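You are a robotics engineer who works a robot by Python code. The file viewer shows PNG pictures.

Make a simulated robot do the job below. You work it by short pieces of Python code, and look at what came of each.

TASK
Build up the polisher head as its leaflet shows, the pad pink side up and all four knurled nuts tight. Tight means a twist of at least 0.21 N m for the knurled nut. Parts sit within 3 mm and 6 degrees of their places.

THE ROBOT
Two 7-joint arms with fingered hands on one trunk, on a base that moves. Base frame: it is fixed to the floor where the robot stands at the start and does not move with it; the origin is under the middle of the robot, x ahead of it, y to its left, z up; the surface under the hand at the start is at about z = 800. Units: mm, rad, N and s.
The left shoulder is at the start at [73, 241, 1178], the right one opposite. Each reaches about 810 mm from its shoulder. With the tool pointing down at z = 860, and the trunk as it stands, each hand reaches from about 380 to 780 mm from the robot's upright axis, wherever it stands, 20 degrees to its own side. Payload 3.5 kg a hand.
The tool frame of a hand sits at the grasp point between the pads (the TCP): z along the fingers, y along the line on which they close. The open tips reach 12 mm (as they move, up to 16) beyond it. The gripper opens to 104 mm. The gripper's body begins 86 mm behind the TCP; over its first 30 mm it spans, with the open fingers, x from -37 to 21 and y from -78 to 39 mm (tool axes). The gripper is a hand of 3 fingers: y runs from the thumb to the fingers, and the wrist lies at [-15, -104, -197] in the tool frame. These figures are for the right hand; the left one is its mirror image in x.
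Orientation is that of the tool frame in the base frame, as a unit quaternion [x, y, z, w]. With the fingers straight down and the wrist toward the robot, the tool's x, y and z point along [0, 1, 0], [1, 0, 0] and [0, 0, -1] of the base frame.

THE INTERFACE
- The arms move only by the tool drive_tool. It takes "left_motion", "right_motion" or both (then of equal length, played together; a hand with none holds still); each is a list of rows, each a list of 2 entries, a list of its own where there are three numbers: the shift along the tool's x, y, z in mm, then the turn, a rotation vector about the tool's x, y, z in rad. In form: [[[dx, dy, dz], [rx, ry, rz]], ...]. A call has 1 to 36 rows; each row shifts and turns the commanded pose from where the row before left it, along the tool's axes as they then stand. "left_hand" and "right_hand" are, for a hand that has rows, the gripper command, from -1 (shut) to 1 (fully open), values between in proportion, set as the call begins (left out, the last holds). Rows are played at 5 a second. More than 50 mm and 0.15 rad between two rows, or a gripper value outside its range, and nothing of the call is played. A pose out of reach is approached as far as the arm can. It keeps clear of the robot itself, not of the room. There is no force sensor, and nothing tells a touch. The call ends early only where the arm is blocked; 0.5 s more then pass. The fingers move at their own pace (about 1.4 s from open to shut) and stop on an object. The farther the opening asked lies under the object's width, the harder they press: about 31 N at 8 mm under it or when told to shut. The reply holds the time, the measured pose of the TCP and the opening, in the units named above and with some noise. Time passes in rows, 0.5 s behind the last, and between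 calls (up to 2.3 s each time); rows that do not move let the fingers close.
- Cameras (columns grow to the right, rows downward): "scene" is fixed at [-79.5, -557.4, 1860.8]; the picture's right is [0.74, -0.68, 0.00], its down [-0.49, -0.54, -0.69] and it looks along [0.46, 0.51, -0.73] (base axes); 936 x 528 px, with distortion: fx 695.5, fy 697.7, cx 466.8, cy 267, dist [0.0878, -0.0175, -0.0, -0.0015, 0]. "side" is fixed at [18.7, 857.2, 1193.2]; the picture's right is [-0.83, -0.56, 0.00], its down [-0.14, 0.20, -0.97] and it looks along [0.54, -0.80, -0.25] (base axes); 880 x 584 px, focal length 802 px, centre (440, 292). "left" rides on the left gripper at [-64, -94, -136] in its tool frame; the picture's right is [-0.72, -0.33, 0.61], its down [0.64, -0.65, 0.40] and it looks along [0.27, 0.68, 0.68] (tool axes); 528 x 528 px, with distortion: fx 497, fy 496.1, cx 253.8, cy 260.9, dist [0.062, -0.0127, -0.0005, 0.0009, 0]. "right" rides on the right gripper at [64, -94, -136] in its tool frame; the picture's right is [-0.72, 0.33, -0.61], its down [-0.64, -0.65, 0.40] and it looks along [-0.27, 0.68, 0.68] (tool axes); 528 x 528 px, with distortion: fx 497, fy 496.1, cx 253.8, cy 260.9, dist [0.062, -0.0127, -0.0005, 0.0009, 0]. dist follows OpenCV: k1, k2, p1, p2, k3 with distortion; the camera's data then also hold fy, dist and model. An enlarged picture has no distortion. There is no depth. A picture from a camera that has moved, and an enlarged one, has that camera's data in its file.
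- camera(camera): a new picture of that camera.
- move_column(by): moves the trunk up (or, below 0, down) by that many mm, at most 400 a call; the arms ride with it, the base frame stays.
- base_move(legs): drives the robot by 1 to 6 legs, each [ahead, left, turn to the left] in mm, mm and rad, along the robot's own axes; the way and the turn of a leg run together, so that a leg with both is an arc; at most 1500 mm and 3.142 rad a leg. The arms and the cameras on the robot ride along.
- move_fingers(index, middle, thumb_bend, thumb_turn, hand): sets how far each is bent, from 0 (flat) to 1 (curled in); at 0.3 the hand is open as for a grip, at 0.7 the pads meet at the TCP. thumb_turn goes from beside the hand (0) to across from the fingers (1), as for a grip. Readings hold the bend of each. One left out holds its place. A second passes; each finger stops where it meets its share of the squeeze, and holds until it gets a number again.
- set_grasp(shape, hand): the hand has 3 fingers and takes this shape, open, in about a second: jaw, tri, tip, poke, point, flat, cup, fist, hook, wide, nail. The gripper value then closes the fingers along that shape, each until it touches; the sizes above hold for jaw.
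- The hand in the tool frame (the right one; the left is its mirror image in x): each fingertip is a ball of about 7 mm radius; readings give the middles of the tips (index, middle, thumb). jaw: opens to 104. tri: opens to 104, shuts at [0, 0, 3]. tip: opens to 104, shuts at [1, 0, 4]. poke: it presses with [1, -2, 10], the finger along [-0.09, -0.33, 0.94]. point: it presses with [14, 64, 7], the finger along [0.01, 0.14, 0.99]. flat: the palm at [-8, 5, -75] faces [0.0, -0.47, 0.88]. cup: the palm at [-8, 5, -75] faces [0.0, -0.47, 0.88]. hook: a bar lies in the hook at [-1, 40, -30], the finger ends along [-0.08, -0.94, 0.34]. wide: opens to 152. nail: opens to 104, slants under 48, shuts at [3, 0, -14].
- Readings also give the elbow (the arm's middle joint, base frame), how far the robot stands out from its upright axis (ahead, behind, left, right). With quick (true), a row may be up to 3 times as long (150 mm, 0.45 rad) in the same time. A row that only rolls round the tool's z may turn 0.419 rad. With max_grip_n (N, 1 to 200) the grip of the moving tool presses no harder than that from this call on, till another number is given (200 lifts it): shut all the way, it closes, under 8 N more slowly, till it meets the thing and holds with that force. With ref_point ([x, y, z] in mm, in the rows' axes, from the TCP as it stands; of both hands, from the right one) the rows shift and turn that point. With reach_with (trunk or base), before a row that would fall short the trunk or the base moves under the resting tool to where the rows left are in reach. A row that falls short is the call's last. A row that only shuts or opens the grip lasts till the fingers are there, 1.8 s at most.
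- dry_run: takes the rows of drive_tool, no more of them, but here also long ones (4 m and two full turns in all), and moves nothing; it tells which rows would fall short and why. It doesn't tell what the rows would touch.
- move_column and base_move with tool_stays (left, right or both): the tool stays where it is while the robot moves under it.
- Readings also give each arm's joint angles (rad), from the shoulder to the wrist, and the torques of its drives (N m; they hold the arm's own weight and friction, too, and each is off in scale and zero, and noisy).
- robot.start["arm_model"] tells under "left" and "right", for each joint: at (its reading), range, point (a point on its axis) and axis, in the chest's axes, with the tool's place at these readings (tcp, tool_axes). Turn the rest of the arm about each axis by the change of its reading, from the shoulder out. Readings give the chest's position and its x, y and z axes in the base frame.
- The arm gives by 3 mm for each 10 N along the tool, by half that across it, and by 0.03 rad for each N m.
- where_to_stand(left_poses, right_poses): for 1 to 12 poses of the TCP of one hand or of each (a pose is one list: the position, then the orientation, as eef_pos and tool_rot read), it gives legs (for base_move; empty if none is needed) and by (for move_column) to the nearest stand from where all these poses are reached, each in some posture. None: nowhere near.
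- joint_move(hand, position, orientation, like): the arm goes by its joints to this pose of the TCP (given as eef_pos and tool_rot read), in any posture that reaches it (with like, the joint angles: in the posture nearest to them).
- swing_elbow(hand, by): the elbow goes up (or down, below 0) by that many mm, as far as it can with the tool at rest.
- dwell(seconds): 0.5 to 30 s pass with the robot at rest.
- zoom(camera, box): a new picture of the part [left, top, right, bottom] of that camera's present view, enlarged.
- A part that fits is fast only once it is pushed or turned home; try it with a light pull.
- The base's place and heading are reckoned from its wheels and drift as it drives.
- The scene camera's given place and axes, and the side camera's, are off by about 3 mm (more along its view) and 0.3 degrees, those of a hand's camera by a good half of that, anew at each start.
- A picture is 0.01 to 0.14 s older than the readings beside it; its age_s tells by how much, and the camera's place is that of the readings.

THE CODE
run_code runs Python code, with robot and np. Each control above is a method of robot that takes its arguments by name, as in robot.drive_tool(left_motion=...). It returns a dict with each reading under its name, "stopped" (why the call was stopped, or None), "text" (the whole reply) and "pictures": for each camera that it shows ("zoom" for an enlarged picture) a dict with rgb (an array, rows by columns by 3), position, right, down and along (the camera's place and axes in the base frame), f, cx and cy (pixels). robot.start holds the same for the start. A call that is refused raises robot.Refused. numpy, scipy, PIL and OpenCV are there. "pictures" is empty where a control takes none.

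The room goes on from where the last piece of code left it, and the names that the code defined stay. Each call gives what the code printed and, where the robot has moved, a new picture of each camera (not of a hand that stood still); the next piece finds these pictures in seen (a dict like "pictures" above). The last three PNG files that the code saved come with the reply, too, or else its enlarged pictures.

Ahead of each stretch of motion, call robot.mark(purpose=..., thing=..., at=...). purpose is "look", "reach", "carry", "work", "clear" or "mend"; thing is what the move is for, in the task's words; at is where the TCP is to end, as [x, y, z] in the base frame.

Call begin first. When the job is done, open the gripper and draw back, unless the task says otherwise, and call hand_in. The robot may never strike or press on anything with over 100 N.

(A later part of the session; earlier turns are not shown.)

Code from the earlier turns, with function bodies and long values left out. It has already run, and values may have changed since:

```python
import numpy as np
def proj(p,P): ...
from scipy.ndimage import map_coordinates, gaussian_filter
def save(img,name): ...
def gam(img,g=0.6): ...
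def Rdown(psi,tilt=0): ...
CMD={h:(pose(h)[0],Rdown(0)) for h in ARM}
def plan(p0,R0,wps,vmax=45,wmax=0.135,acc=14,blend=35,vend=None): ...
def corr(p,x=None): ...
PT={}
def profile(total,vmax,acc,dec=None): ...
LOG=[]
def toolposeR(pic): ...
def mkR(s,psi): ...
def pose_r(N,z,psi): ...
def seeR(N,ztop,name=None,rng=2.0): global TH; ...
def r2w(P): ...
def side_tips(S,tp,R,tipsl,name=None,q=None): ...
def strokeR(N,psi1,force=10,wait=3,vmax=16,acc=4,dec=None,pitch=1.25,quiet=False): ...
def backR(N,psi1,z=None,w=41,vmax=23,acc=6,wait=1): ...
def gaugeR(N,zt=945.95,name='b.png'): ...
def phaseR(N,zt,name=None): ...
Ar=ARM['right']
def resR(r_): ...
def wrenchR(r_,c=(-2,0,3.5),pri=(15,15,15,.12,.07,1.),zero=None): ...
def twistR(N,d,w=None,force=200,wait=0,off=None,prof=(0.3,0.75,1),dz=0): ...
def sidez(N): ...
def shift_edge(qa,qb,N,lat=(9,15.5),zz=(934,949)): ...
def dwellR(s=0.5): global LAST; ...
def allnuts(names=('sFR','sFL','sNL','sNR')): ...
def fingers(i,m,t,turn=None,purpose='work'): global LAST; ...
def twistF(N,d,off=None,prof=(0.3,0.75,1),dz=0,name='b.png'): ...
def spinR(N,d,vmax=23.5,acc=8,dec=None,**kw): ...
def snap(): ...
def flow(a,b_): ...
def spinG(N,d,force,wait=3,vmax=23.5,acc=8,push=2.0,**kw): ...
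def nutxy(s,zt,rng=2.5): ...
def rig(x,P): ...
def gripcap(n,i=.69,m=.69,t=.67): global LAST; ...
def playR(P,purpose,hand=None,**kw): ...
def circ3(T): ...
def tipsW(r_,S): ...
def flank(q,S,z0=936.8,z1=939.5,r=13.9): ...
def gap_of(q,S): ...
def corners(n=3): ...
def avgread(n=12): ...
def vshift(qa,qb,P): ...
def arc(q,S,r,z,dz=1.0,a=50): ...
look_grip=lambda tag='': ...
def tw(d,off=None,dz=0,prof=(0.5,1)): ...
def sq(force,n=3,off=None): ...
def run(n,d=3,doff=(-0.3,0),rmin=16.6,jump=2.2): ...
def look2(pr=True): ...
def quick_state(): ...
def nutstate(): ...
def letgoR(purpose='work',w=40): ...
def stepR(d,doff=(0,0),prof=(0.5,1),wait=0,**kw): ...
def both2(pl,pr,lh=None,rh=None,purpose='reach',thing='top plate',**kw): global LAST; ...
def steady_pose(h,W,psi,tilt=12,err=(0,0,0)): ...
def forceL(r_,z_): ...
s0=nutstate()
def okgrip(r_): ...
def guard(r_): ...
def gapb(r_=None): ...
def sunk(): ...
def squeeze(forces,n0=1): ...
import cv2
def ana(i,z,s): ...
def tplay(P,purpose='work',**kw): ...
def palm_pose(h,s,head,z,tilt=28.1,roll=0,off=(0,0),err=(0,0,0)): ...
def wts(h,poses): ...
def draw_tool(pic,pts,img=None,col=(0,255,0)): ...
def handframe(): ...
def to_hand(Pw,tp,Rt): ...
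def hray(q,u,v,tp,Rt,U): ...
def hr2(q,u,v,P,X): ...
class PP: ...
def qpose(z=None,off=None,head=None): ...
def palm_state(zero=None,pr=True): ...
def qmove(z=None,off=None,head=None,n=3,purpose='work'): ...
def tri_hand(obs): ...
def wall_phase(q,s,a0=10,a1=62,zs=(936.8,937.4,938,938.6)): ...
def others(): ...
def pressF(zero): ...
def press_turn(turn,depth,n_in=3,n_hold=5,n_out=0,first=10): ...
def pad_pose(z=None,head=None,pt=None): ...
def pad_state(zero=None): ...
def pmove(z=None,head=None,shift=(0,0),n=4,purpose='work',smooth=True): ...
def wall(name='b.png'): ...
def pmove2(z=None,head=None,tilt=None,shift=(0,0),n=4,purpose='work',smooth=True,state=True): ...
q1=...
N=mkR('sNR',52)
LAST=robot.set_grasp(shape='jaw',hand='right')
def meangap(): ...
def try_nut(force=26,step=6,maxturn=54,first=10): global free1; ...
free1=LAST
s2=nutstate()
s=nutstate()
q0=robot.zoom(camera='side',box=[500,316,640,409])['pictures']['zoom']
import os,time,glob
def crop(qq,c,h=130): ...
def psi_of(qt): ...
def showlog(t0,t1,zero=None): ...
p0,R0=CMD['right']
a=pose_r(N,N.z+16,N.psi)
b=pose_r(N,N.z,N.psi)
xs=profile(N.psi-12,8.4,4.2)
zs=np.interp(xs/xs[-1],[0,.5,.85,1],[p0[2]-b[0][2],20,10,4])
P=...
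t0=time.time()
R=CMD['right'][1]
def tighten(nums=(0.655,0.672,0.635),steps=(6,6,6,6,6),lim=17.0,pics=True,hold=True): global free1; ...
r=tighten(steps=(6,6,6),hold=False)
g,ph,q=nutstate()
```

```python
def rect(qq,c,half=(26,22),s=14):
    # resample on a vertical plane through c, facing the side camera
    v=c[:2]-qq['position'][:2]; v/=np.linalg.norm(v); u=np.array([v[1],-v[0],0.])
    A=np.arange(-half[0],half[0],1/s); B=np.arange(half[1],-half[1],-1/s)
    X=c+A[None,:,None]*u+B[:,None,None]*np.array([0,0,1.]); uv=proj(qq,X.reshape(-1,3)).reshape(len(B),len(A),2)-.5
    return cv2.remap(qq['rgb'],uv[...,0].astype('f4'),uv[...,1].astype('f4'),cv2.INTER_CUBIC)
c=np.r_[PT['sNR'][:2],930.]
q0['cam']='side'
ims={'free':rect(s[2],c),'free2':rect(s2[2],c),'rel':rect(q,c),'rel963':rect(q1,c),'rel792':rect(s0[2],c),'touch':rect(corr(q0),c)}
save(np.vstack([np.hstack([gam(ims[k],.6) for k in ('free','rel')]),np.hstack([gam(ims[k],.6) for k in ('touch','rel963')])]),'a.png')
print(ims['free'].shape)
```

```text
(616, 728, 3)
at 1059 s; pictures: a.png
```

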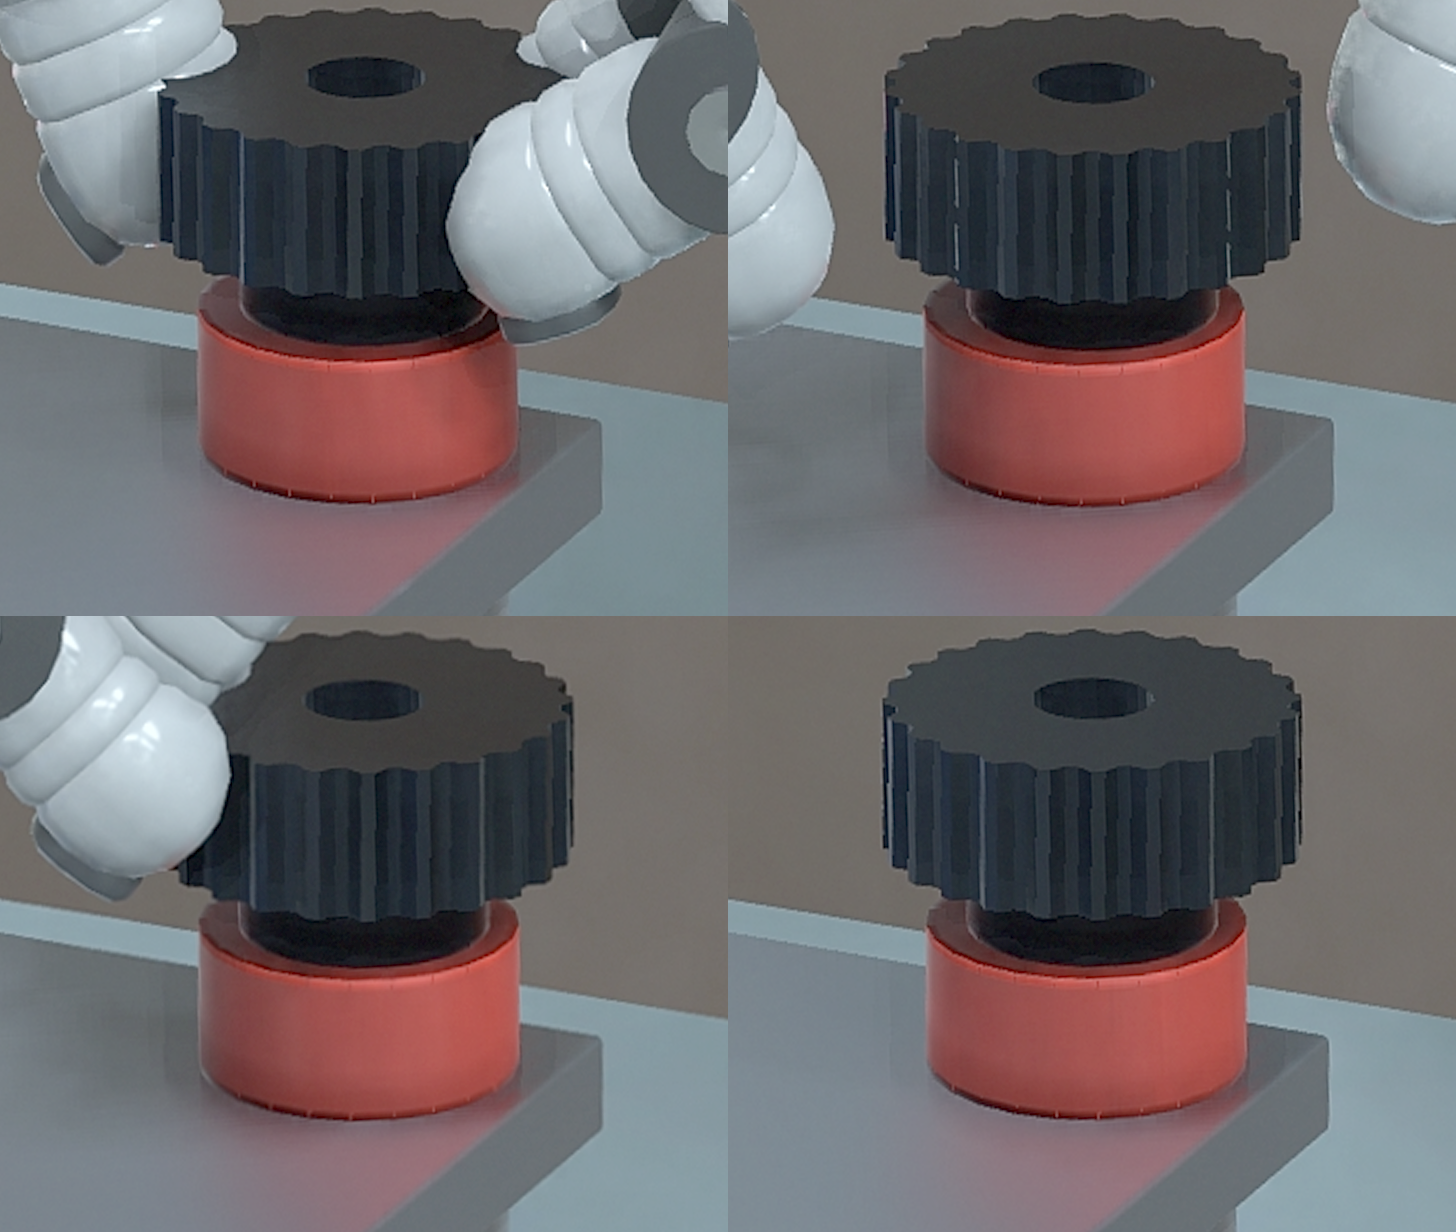

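```python
R=CMD['right'][1]; print('d',R.T@(np.array(LAST['right_eef_pos'])-CMD['right'][0]),LAST['right_fingertips'])
ih=seeR(N,946.05,None,rng=3); a=allnuts()
```

```text
d [-2.17 -0.87  0.9 ] [[6.4, 26.9, 3.9], [-10.7, 27.1, 3.8], [0.0, -28.7, 3.3]]
nut seen at [-0.16  0.22] res 0.1 in hand [-0.92 -0.72 -0.41] tcp err [-0.86 -1.83 -1.46]
1058.3 {'sFR': (np.float64(-0.118), (1.4, 0.175)), 'sFL': (np.float64(-0.165), (2.0, 0.172)), 'sNL': (np.float64(-0.05), (14.0, 0.188)), 'sNR': (np.float64(-0.089), (9.2, 0.162))}
at 1066 s; pictures: 4328_zoom.png, 4330_zoom.png, 4332_zoom.png
```

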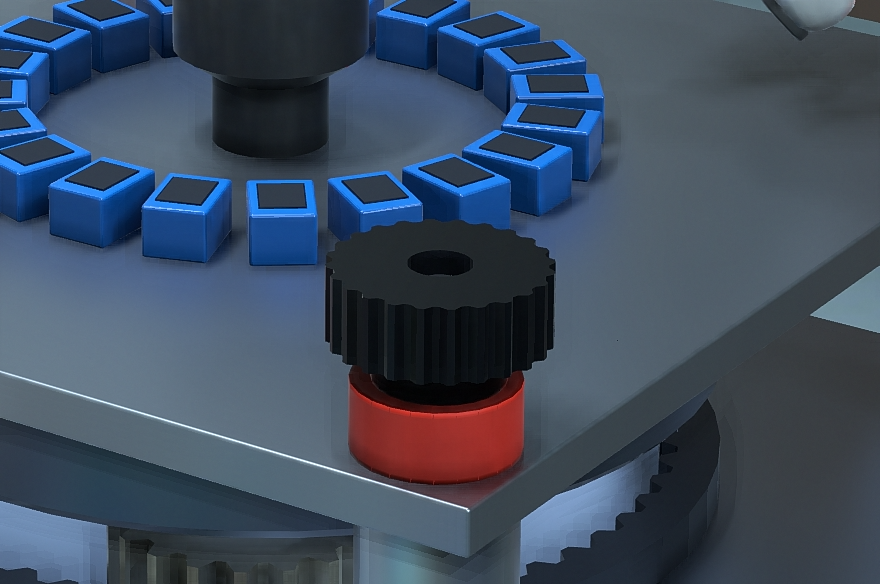

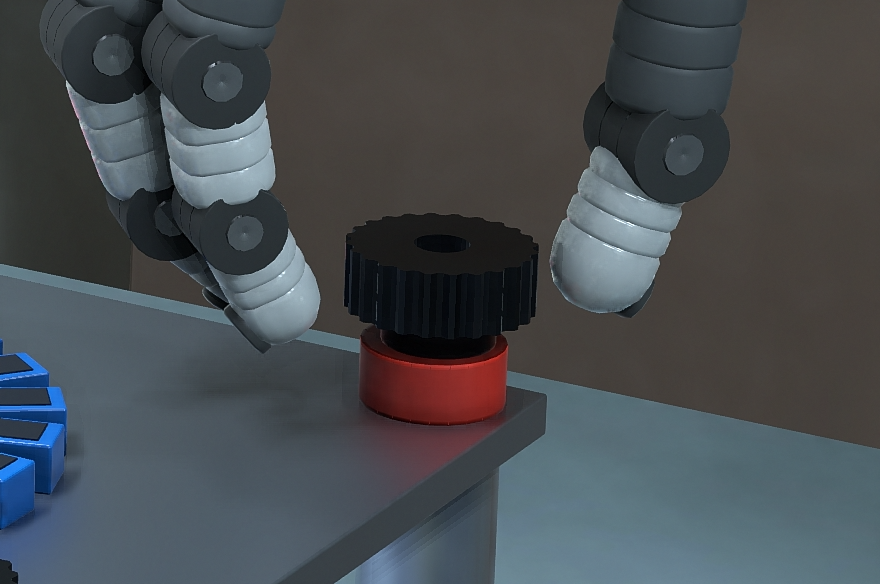

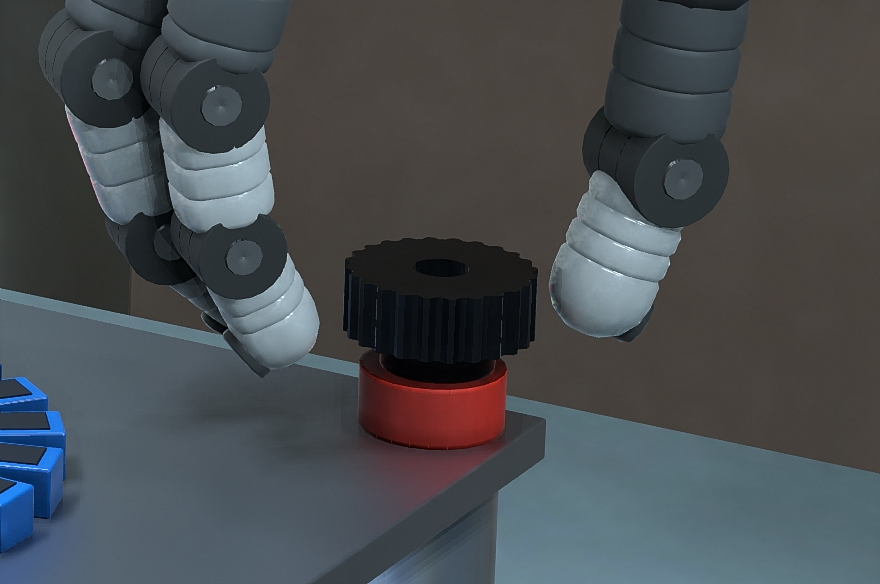

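```python
N.off=N.off+[0.9,-0.3]; t0=time.time(); playR([pose_r(N,N.z,N.psi)],'reach',quiet=True); print('wall',time.time()-t0)
PICS=[]
def tighten(nums=(0.64,0.655,0.618),steps=(6,6,6),rmin=17.8,pics=True,hold=False):
    global free1
    if nums:
        free1=LAST; t0=time.time(); fingers(*nums); w,c_,r_=quick_state(); print('   gap %.1f wall %.1f'%(meangap(),time.time()-t0))
        if r_<rmin: letgoR(); print('SUNK at closing, let go'); return 'sunk'
        if pics: t0=time.time(); PICS.append(nutstate()); print('      wall %.1f'%(time.time()-t0))
    for d in steps:
        t0=time.time(); w,c_,r_=stepR(d); print('   gap %.1f wall %.1f'%(meangap(),time.time()-t0))
        if r_<rmin or abs(c_[0])>5.5: letgoR(); print('GAVE, let go'); return 'slip'
        if pics: PICS.append(nutstate())
    if not hold: letgoR()
    return 'ok'
r=tighten(steps=(6,6,6,6)); print(r)
g,ph,q=nutstate(); save(gam((PICS[-1][2] if PICS else q)['rgb'],.7),'a.png')
```

```text
wall 2.7436468601226807
1069.3 [0.63, 0.65, 0.61, 1.0] [[5.8, 15.0, 3.8], [-11.2, 14.1, 4.0], [1.9, -19.4, 2.7]] w 20.6 err [ 0.6 -2.5 -1.7]
1069.3 psi 44 [0.63, 0.65, 0.61] [[5.8, 15.0, 3.8], [-11.2, 14.1, 4.0], [1.9, -19.4, 2.7]] w 20.6 | F [0.4 1.2 2.3] Mz 0.04 circle [-1.8 -1.6] 18.2
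   gap 20.4 wall 6.5
      nut gap -0.180 phase 9.7 (0.10)
      wall 4.6
1070.8 psi 38 [0.63, 0.64, 0.61] [[5.8, 15.0, 3.8], [-11.2, 14.1, 4.0], [1.8, -19.9, 3.4]] w 20.6 | F [-2.5  0.8  2.8] Mz 0.09 circle [-1.8 -1.8] 18.5
   gap 20.8 wall 8.6
      nut gap -0.207 phase 9.9 (0.08)
1072.3 psi 32 [0.63, 0.65, 0.62] [[5.8, 15.0, 3.8], [-11.2, 14.1, 4.0], [-0.8, -19.1, 4.0]] w 19.8 | F [ 0.2  0.8 -0.2] Mz 0.15 circle [-1.9 -1.2] 17.9
   gap 19.6 wall 6.9
      nut gap -0.205 phase 10.0 (0.09)
1073.7 psi 26 [0.64, 0.65, 0.6] [[5.8, 15.0, 3.8], [-10.9, 13.1, 4.2], [1.6, -20.6, 3.1]] w 21.2 | F [-0.1 -1.2  1.3] Mz 0.13 circle [-0.7 -2.3] 18.5
   gap 21.0 wall 6.9
      nut gap -0.203 phase 10.3 (0.09)
1075.0 psi 20 [0.64, 0.65, 0.61] [[5.8, 15.0, 3.8], [-10.9, 13.1, 4.2], [0.6, -19.9, 3.7]] w 20.9 | F [-0.5 -0.7 -1. ] Mz 0.20 circle [-0.7 -1.9] 18.1
   gap 20.3 wall 6.3
      nut gap -0.177 phase 10.5 (0.09)
ok
      nut gap -0.086 phase 10.5 (0.17)
at 1076 s; pictures: scene, right, side, a.png
```

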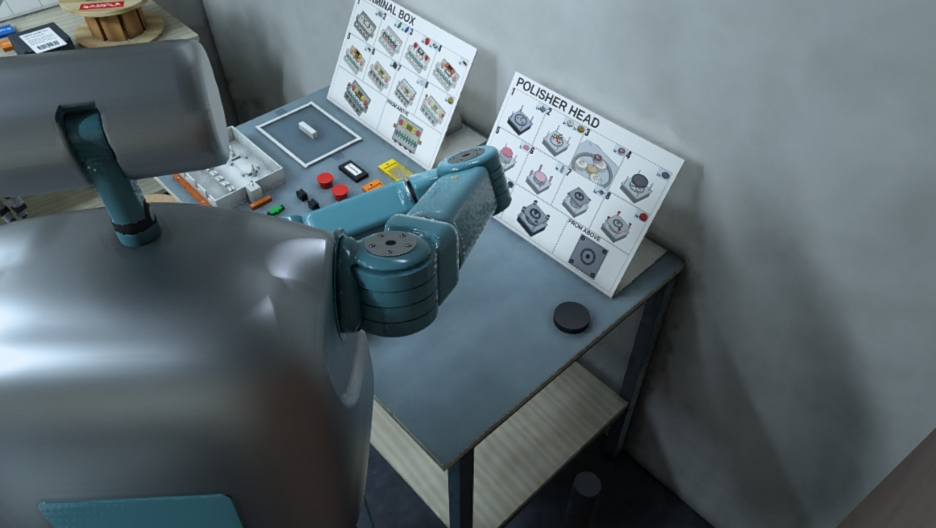

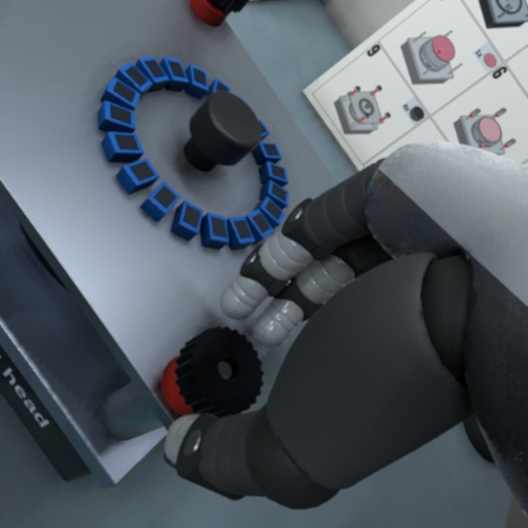

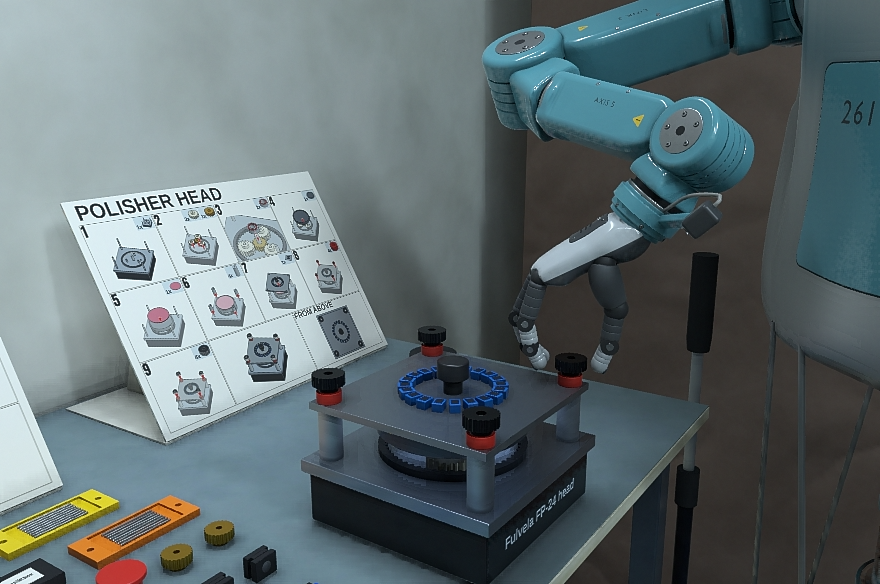

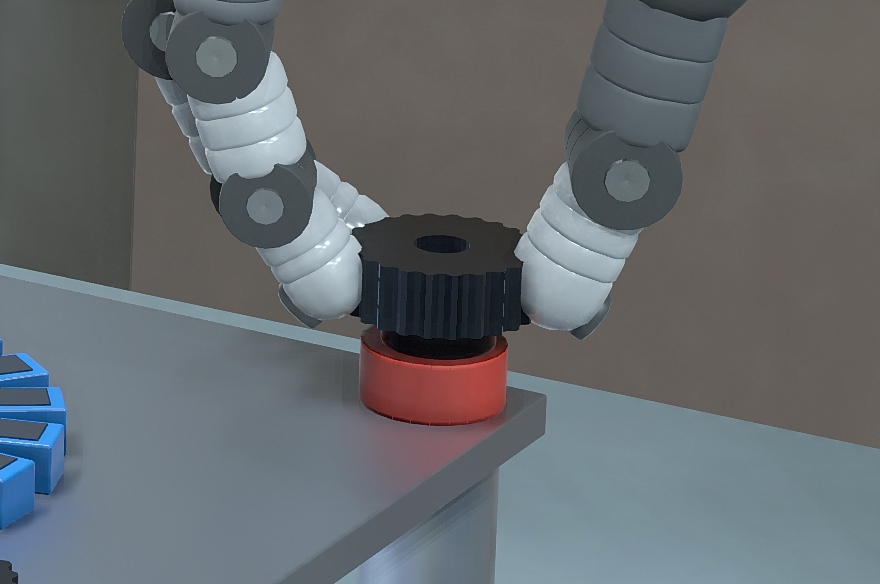

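```python
showlog(1048,1077)
for e in LOG[-14:]: print(e['clock'],np.round(resR(e),2))
q_=np.array(LAST['right_joint angles']); p,Rt_,AX,Pn=Ar.fk(q_,True); cc=p+Rt_@np.array([-1,-1,3.]); J=np.hstack([np.cross(AX,(cc-Pn)/1000)@Rt_,AX@Rt_]); print(J.round(3))
```

```text
1049.0 ps62 None w 40.2 [0.54, 0.54, 0.54, 1.0] [[6.0, 26.5, 3.9], [-11.1, 27.6, 3.5], [-0.5, -28.4, 3.3]] d [-1.7 -0.4  1.5] rv [-2. -1.  4.] F [0. 0. 0.] Mz 0.00
1052.7 ps62 (0.655, 0.672, 0.635, None) w 18.4 [0.64, 0.66, 0.63, 1.0] [[7.1, 14.8, 3.6], [-11.8, 12.2, 3.9], [1.3, -18.3, 3.2]] d [-2.8 -2.  -0.1] rv [-6. -0.  7.] F [2. 1. 6.] Mz 0.02
1054.2 ps56 None w 17.9 [0.63, 0.66, 0.58, 1.0] [[5.8, 14.2, 4.7], [-10.8, 12.0, 3.8], [0.4, -17.2, -0.8]] d [-3.5 -1.9  0.3] rv [0. 0. 3.] F [2. 0. 0.] Mz 0.05
1055.7 ps50 None w 17.9 [0.64, 0.66, 0.58, 1.0] [[5.9, 14.0, 5.1], [-10.8, 12.0, 3.8], [0.6, -18.2, 1.8]] d [-2.2 -1.4  1.1] rv [-3.  3. -0.] F [1. 2. 0.] Mz 0.09
1057.2 ps44 None w 15.3 [0.67, 0.66, 0.59, 1.0] [[5.1, 12.6, 3.2], [-10.8, 12.0, 3.8], [3.4, -16.3, 0.7]] d [-1.3 -0.   0.8] rv [-4.  6. -2.] F [-1.  0.  2.] Mz 0.04
1058.3 ps44 -0.23 w 40.1 [0.55, 0.54, 0.54, 1.0] [[6.4, 26.9, 3.9], [-10.7, 27.1, 3.8], [0.0, -28.7, 3.3]] d [-2.2 -0.9  0.9] rv [-3.  3. -2.] F [-0. -2. -2.] Mz 0.04
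1068.1 ps44 None w 38.8 [0.55, 0.55, 0.55, 1.0] [[6.4, 26.9, 3.9], [-10.7, 27.1, 3.8], [0.2, -27.6, 3.1]] d [-2.1 -1.2  1.9] rv [-3.  3. -2.] F [-0. -1. -3.] Mz -0.05
1069.3 ps44 (0.64, 0.655, 0.618, None) w 20.6 [0.63, 0.65, 0.61, 1.0] [[5.8, 15.0, 3.8], [-11.2, 14.1, 4.0], [1.9, -19.4, 2.7]] d [-2.3 -1.3  1.7] rv [-3.  3. -2.] F [ 0. -0. -1.] Mz -0.01
1070.8 ps38 None w 20.6 [0.63, 0.64, 0.61, 1.0] [[5.8, 15.0, 3.8], [-11.2, 14.1, 4.0], [1.8, -19.9, 3.4]] d [-1.3 -0.8  2.2] rv [ 1.  6. -1.] F [-3. -1. -0.] Mz 0.04
1072.3 ps32 None w 19.8 [0.63, 0.65, 0.62, 1.0] [[5.8, 15.0, 3.8], [-11.2, 14.1, 4.0], [-0.8, -19.1, 4.0]] d [-3.6 -1.   1.7] rv [-1.  3.  3.] F [-0. -0. -3.] Mz 0.10
1073.7 ps26 None w 21.2 [0.64, 0.65, 0.6, 1.0] [[5.8, 15.0, 3.8], [-10.9, 13.1, 4.2], [1.6, -20.6, 3.1]] d [-3.4 -0.9  1.4] rv [-4.  5.  3.] F [-0. -2. -1.] Mz 0.08
1075.0 ps20 None w 20.9 [0.64, 0.65, 0.61, 1.0] [[5.8, 15.0, 3.8], [-10.9, 13.1, 4.2], [0.6, -19.9, 3.7]] d [-3.7 -0.1  1.4] rv [-2.  4.  1.] F [-1. -2. -4.] Mz 0.15
1076.1 ps20 -0.23 w 37.9 [0.55, 0.55, 0.55, 1.0] [[5.5, 26.9, 3.7], [-11.2, 27.3, 3.4], [-0.1, -27.9, 3.4]] d [-3.9 -0.1  1.4] rv [-2.  4.  1.] F [-1. -1. -3.] Mz 0.02
1038.8 [-2.79  0.78  4.41  2.17 -0.13 -0.14 -0.09]
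1049.0 [-3.61  1.58  3.57  2.14 -0.34  0.02 -0.07]
1052.7 [-4.59  0.51  2.54  1.62 -0.04  0.55 -0.  ]
1054.2 [-3.81  0.52  3.83  2.41 -0.43  0.3   0.03]
1055.7 [-3.43  0.42  4.37  1.57 -0.76  0.04  0.06]
1057.2 [-3.86  1.05  2.61  1.31  0.11 -0.25 -0.13]
1058.3 [-3.5   1.12  3.94  2.84 -0.27  0.04 -0.04]
1068.1 [-2.73  1.25  3.83  2.84 -0.33  0.02 -0.11]
1069.3 [-3.34  0.63  3.82  1.93 -0.28  0.   -0.09]
1070.8 [-3.1   1.09  2.63  1.44  0.26 -0.48 -0.17]
1072.3 [-3.38  0.7   4.81  1.79 -0.4  -0.22 -0.  ]
1073.7 [-3.71  0.58  3.69  2.57  0.04  0.16 -0.05]
1075.0 [-3.23  0.62  4.56  2.13 -0.09 -0.13 -0.  ]
1076.1 [-3.06  0.89  4.13  2.48 -0.22 -0.1  -0.08]
[[ 0.17  0.3  -0.31 -0.87  0.49 -0.  ]
 [-0.28  0.3   0.04 -0.14 -0.24  0.96]
 [ 0.28  0.04 -0.24  0.07  0.96  0.26]
 [-0.02 -0.3  -0.08  0.44  0.2  -0.88]
 [-0.16 -0.13  0.08  0.67 -0.72  0.17]
 [ 0.15 -0.15  0.07  0.71  0.56 -0.42]
 [ 0.04  0.01 -0.01  0.    0.6   0.8 ]]
at 1076 s; pictures: none, as the robot has not moved
```

```python
def reg(A,B,box):
    x0,y0,x1,y1=box
    a=np.log(A[y0:y1,x0:x1].astype('f4')+6).mean(2); b=np.log(B[y0:y1,x0:x1].astype('f4')+6).mean(2)
    a=gaussian_filter(a,1.2)-gaussian_filter(a,8); b=gaussian_filter(b,1.2)-gaussian_filter(b,8)
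    W=np.eye(2,3,dtype='f4')
    try: cc,W=cv2.findTransformECC(a,b,W,cv2.MOTION_TRANSLATION,(3,200,1e-6),None,1)
    except Exception as e: return (np.nan,np.nan,0)
    return round(float(W[0,2]/14),3),round(float(-W[1,2]/14),3),round(cc,2)
c=np.r_[PT['sNR'][:2],930.]
ref=rect(q,c); BX={'bore':(290,45,440,115),'back':(290,0,440,45),'knurlbot':(270,275,460,325),'collartop':(230,340,490,385),'collarbot':(190,440,530,515),'plate':(530,395,620,540)}
for i,pp_ in enumerate(PICS):
    im=rect(pp_[2],c); print(i,round(pp_[0],3),{k:reg(ref,im,b)[:2] for k,b in BX.items()})
for nm,pq in (('free',s[2]),('q1',q1),('s0',s0[2])):
    im=rect(pq,c); print(nm,{k:reg(ref,im,b)[:2] for k,b in BX.items()})
save(np.hstack([gam(ref,.6),gam(rect(PICS[-1][2],c),.6)]),'a.png')
```

```text
0 -0.18 {'bore': (-0.003, -0.09), 'back': (0.225, -0.087), 'knurlbot': (-0.205, -0.097), 'collartop': (-0.021, -0.086), 'collarbot': (-0.004, -0.053), 'plate': (0.022, -0.033)}
1 -0.207 {'bore': (-0.008, -0.125), 'back': (0.157, -0.133), 'knurlbot': (-0.139, -0.138), 'collartop': (-0.012, -0.09), 'collarbot': (-0.005, -0.052), 'plate': (0.018, -0.024)}
2 -0.205 {'bore': (-0.006, -0.126), 'back': (0.125, -0.13), 'knurlbot': (-0.104, -0.141), 'collartop': (-0.009, -0.087), 'collarbot': (-0.008, -0.05), 'plate': (0.003, -0.026)}
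3 -0.203 {'bore': (-0.001, -0.126), 'back': (0.073, -0.131), 'knurlbot': (-0.046, -0.137), 'collartop': (-0.005, -0.088), 'collarbot': (-0.006, -0.05), 'plate': (0.01, -0.028)}
4 -0.177 {'bore': (-0.007, -0.1), 'back': (0.023, -0.102), 'knurlbot': (-0.012, -0.121), 'collartop': (0.004, -0.085), 'collarbot': (0.001, -0.055), 'plate': (0.001, -0.051)}
free {'bore': (nan, nan), 'back': (-0.944, 0.369), 'knurlbot': (nan, nan), 'collartop': (0.232, 1.457), 'collarbot': (0.168, 0.212), 'plate': (-0.218, -0.088)}
q1 {'bore': (0.01, 0.013), 'back': (1.506, 0.006), 'knurlbot': (0.118, 0.284), 'collartop': (0.184, 0.15), 'collarbot': (0.154, 0.208), 'plate': (-0.308, -0.096)}
s0 {'bore': (-0.124, 0.172), 'back': (-1.008, 0.165), 'knurlbot': (nan, nan), 'collartop': (nan, nan), 'collarbot': (nan, nan), 'plate': (-0.083, 0.23)}
at 1076 s; pictures: a.png
```

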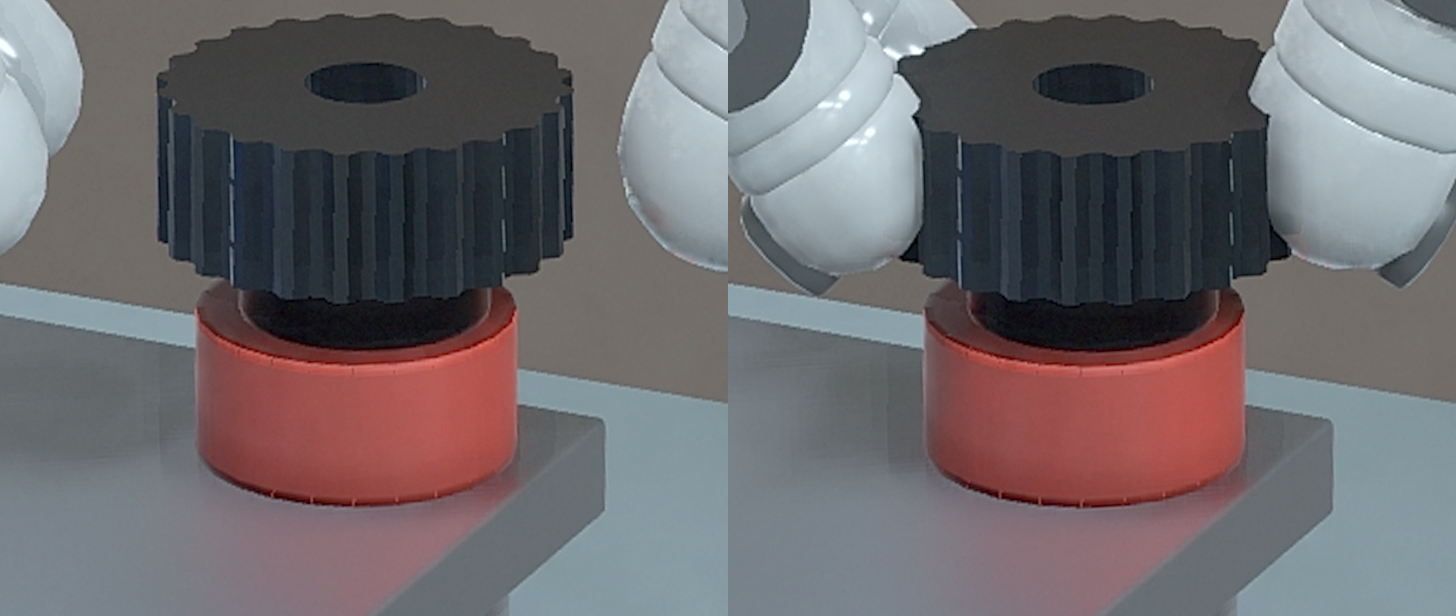

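```python
ih20=seeR(N,946.05,None,rng=3)[0]; print('want',N.off)
backR(N,100,vmax=23,acc=8)
R=CMD['right'][1]; print('d',R.T@(np.array(LAST['right_eef_pos'])-CMD['right'][0]),LAST['right_fingertips'])
ih100=seeR(N,946.05,'a.png',rng=3)[0]
```

```text
nut seen at [-0.25  0.37] res 0.08 in hand [ 0.65 -1.26 -1.18] tcp err [-0.16 -1.8  -2.23]
want [ 1.2 -1.5]
right t 1082.5 pos [316.5 202.6 945.7] err [ 2.23 -0.44 -1.4 ] yaw 99.9 roterr(mrad) [ 9.8  2.9 -2.3] w 41.1 stopped None
   q [1.698, 0.791, -2.243, 2.26, 0.485, -0.649, 1.145] tq [7.97, 0.73, 6.75, 3.43, -0.4, 0.26, 0.1] tips [[5.5, 26.9, 3.7], [-11.3, 27.4, 4.1], [-0.1, -27.9, 3.4]] chest [15.4, 18.2, 1292.7]
d [-2.12 -0.82  1.4 ] [[5.5, 26.9, 3.7], [-11.3, 27.4, 4.1], [-0.1, -27.9, 3.4]]
nut seen at [-0.43  0.59] res 0.07 in hand [ 1.48 -1.48 -0.42] tcp err [ 0.35 -1.99 -1.46]
at 1083 s; pictures: scene, right, side, a.png
```

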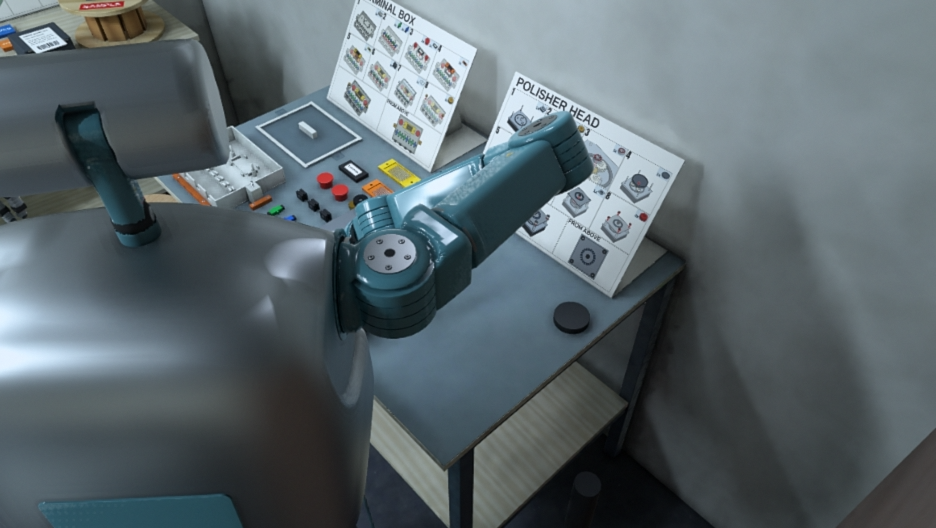

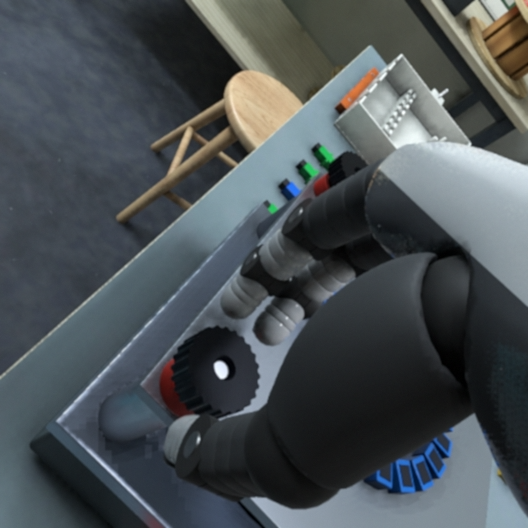

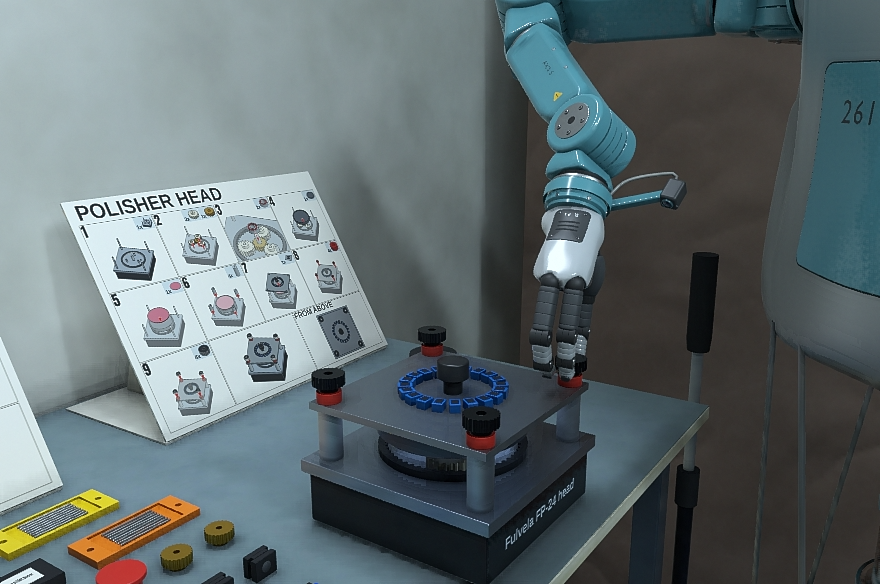

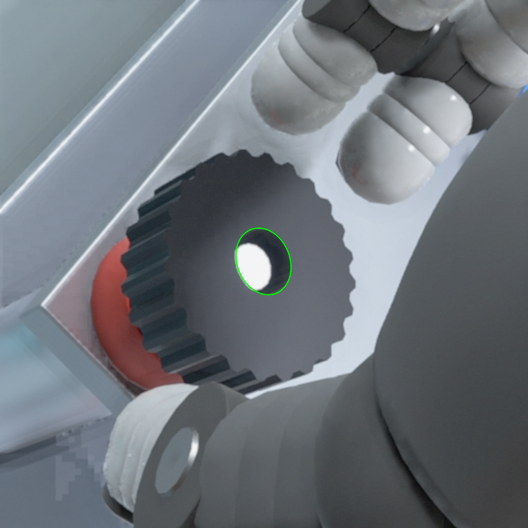

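```python
def brisk(nums=(0.672,0.69,0.668),rows=(18,24,24,24),dx=1.5,pic=True):
    global free1
    free1=LAST; fingers(*nums); w,c_,r_=quick_state()
    o0=N.off.copy(); P=[]; t=0
    for i,d in enumerate(rows):
        t+=d; N.off=o0+np.array([dx,0])*min(1,(i+1)/2); P.append(pose_r(N,N.z,N.psi-t))
    t0=time.time(); playR(P,'work',quiet=True,quick=True); N.psi-=t; N.turned+=t; print('wall',time.time()-t0); w,c_,r_=quick_state()
    if pic: PICS.append(nutstate())
    letgoR(); N.off=o0
    print(LAST['right_fingertips'])
    PICS.append(nutstate())
brisk()
save(gam(PICS[-2][2]['rgb'],.7),'a.png')
```

```text
1084.3 [0.66, 0.7, 0.68, 1.0] [[6.1, 11.7, 4.2], [-10.9, 7.7, 4.1], [-1.7, -16.8, 4.2]] w 14.4 err [ 3.1 -2.3 -1.1]
1084.3 psi 100 [0.66, 0.7, 0.68] [[6.1, 11.7, 4.2], [-10.9, 7.7, 4.1], [-1.7, -16.8, 4.2]] w 14.4 | F [2.3 3.  1.3] Mz -0.08 circle [ 0.4 -2. ] 14.9
wall 5.595179557800293
1085.8 psi 10 [0.65, 0.68, 0.63] [[6.5, 12.9, 3.4], [-11.8, 9.2, 3.7], [5.4, -18.1, 2.5]] w 15.6 | F [4.3 0.4 0.2] Mz -0.15 circle [ 0.1 -2.4] 16.6
      nut gap -0.208 phase 6.1 (0.09)
[[6.0, 27.1, 4.2], [-11.6, 27.8, 3.5], [-0.2, -28.5, 2.7]]
      nut gap -0.085 phase 6.8 (0.14)
at 1088 s; pictures: scene, right, side, a.png
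```

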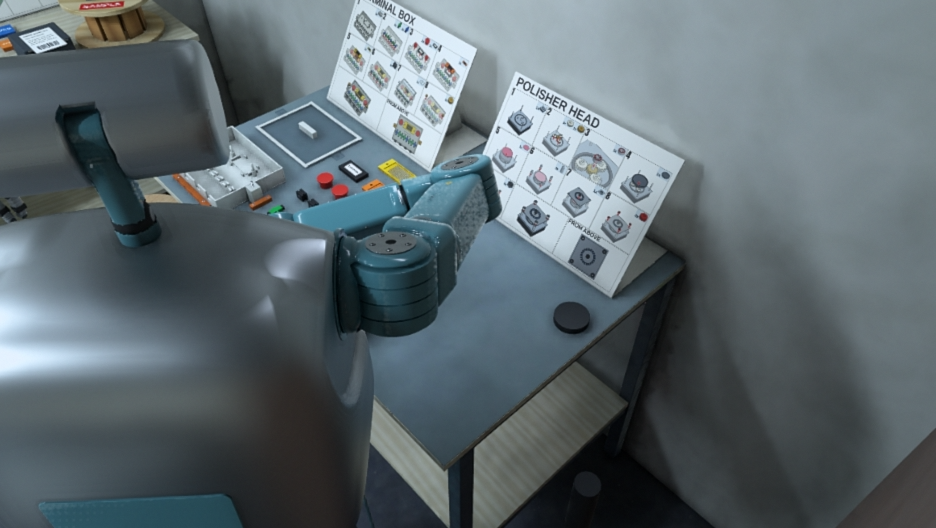

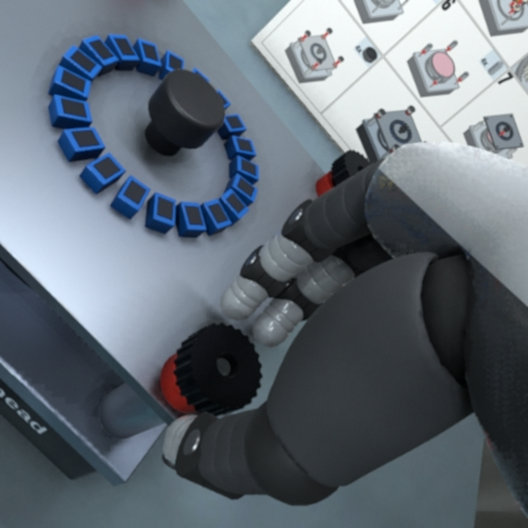

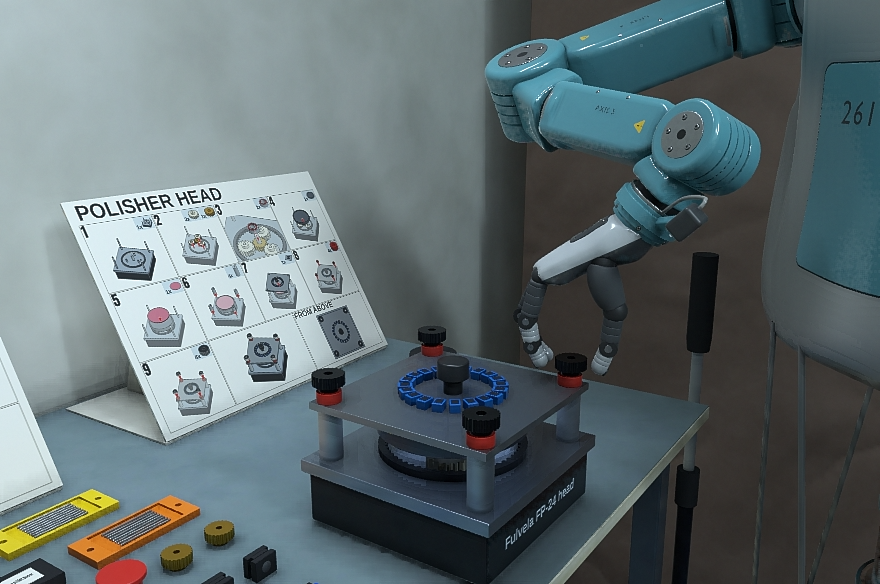

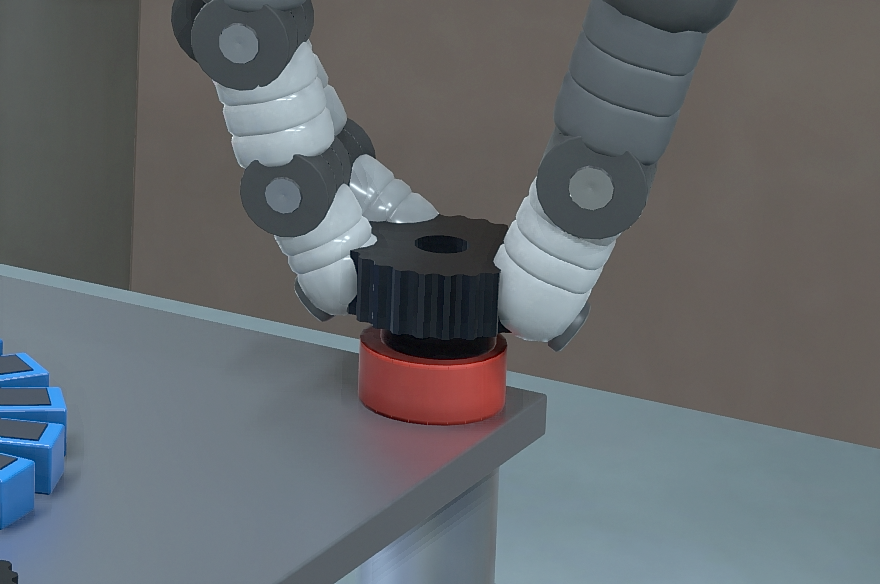

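```python
def briskjaw(rows=(18,24,24,24,24),dx=1.5,wait=4,pic=True,force=200):
    global free1
    free1=LAST; o0=N.off.copy(); P=[pose_r(N,N.z,N.psi)]*wait; t=0
    for i,d in enumerate(rows):
        t+=d; N.off=o0+np.array([dx,0])*min(1,(i+1)/2); P.append(pose_r(N,N.z,N.psi-t))
    t0=time.time(); playR(P,'work',hand=-1,max_grip_n=force,quiet=True,quick=True); N.psi-=t; N.turned+=t; print('wall',round(time.time()-t0,1)); w,c_,r_=quick_state()
    if LAST['right_fingertips'][2][1]>-7:
        p0,R0=CMD['right']; playR([(p0+[0,0,h],R0) for h in (6,15,24)],'mend',quiet=True); letgoR('mend'); N.off=o0; print('thumb slid off: lifted'); return 'off'
    if pic: PICS.append(nutstate())
    letgoR(); N.off=o0; print(LAST['right_fingertips']); PICS.append(nutstate()); return 'ok'
N.off=np.array([0.9,-1.5]); backR(N,106,vmax=23,acc=8)
ih=seeR(N,946.05,None,rng=3)[0]
if abs(ih[0]-1.2)<1.0: print(briskjaw())
save(gam(PICS[-2][2]['rgb'],.7),'a.png')
```

```text
right t 1092.6 pos [316.  200.6 944.4] err [ 2.2  -2.44 -2.7 ] yaw 106.1 roterr(mrad) [ 4.2 -1.4  1.7] w 38.3 stopped None
   q [1.714, 0.792, -2.25, 2.229, 0.581, -0.562, 0.974] tq [7.92, 0.18, 6.43, 2.62, -0.32, 0.42, 0.09] tips [[6.0, 27.1, 4.2], [-11.6, 27.8, 3.5], [-0.2, -28.5, 2.7]] chest [16.7, 19.3, 1292.3]
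nut seen at [ 0.15 -1.44] res 0.06 in hand [ 1.94 -2.21 -3.04] tcp err [ 1.47 -3.07 -4.08]
wall 13.5
1097.6 psi -8 [0.72, 0.73, 0.84] [[7.8, 3.7, 1.8], [-10.4, -4.7, 0.8], [0.5, 18.7, -11.2]] w 0.2 | F [ 13.9 -18.3   7.8] Mz -0.08 circle [-4.7  6.9] 12.9
thumb slid off: lifted
off
at 1100 s; pictures: scene, right, side, a.png
```

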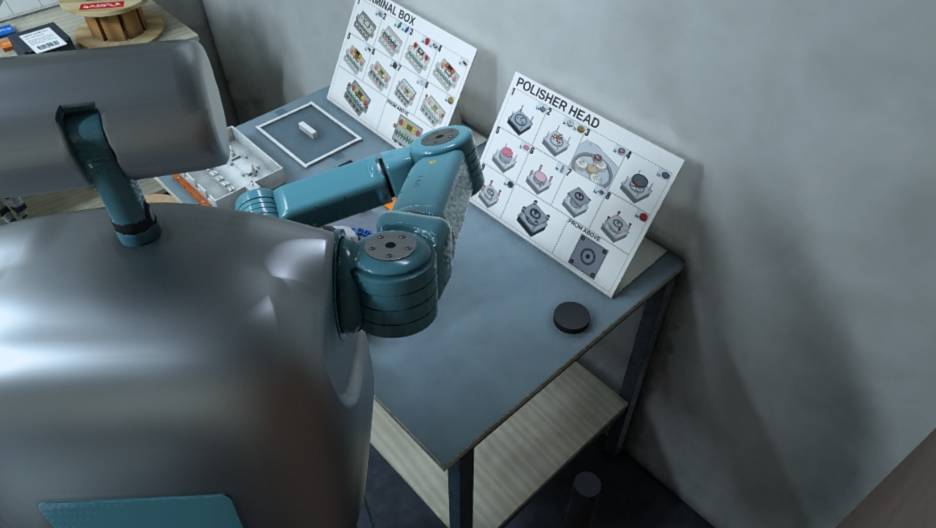

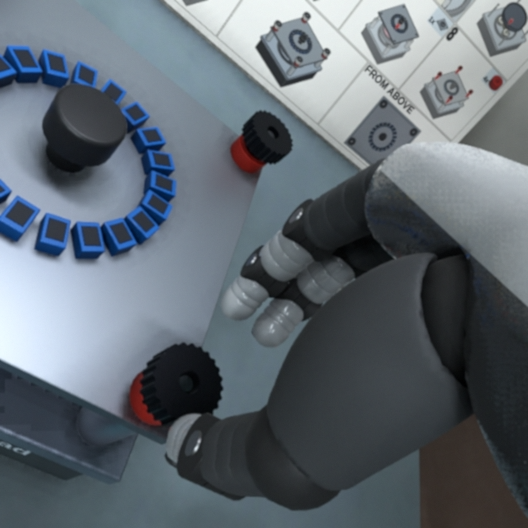

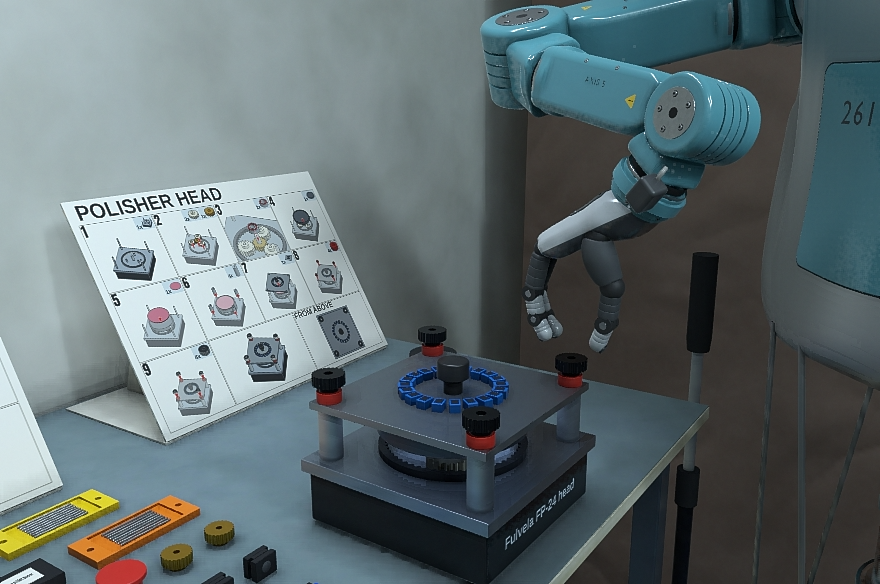

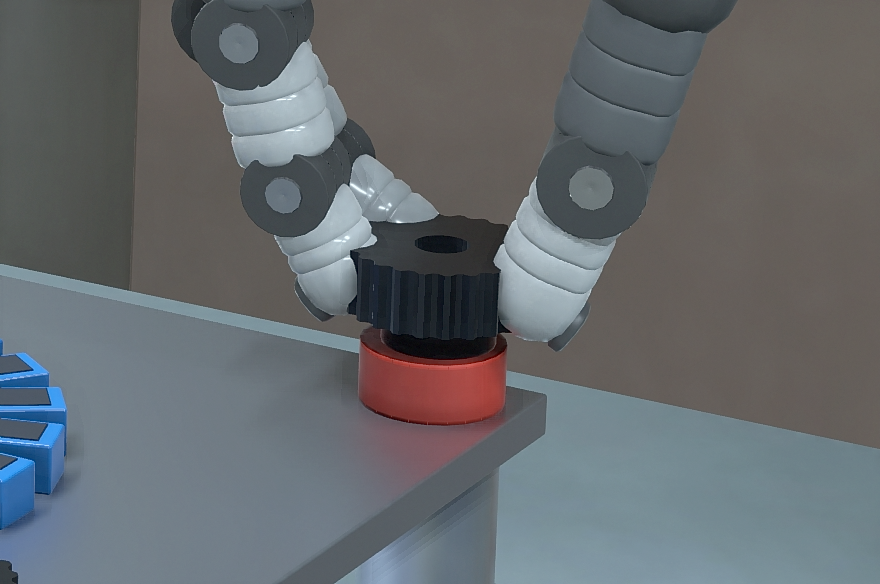

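```python
g,ph,q=nutstate(); a=allnuts()
im=rect(q,c); print({k:reg(ref,im,b)[:2] for k,b in BX.items()})
save(np.hstack([gam(ref,.6),gam(im,.6)]),'a.png')
```

```text
nut gap -0.141 phase 8.1 (0.14)
1100.3 {'sFR': (np.float64(-0.094), (2.0, 0.106)), 'sFL': (np.float64(-0.036), (3.0, 0.162)), 'sNL': (np.float64(-0.045), (14.1, 0.181)), 'sNR': (np.float64(-0.141), (8.2, 0.138))}
{'bore': (0.282, -0.062), 'back': (0.81, -0.062), 'knurlbot': (-0.43, -0.057), 'collartop': (0.092, -0.038), 'collarbot': (0.051, -0.018), 'plate': (0.172, -0.074)}
at 1105 s; pictures: a.png
```

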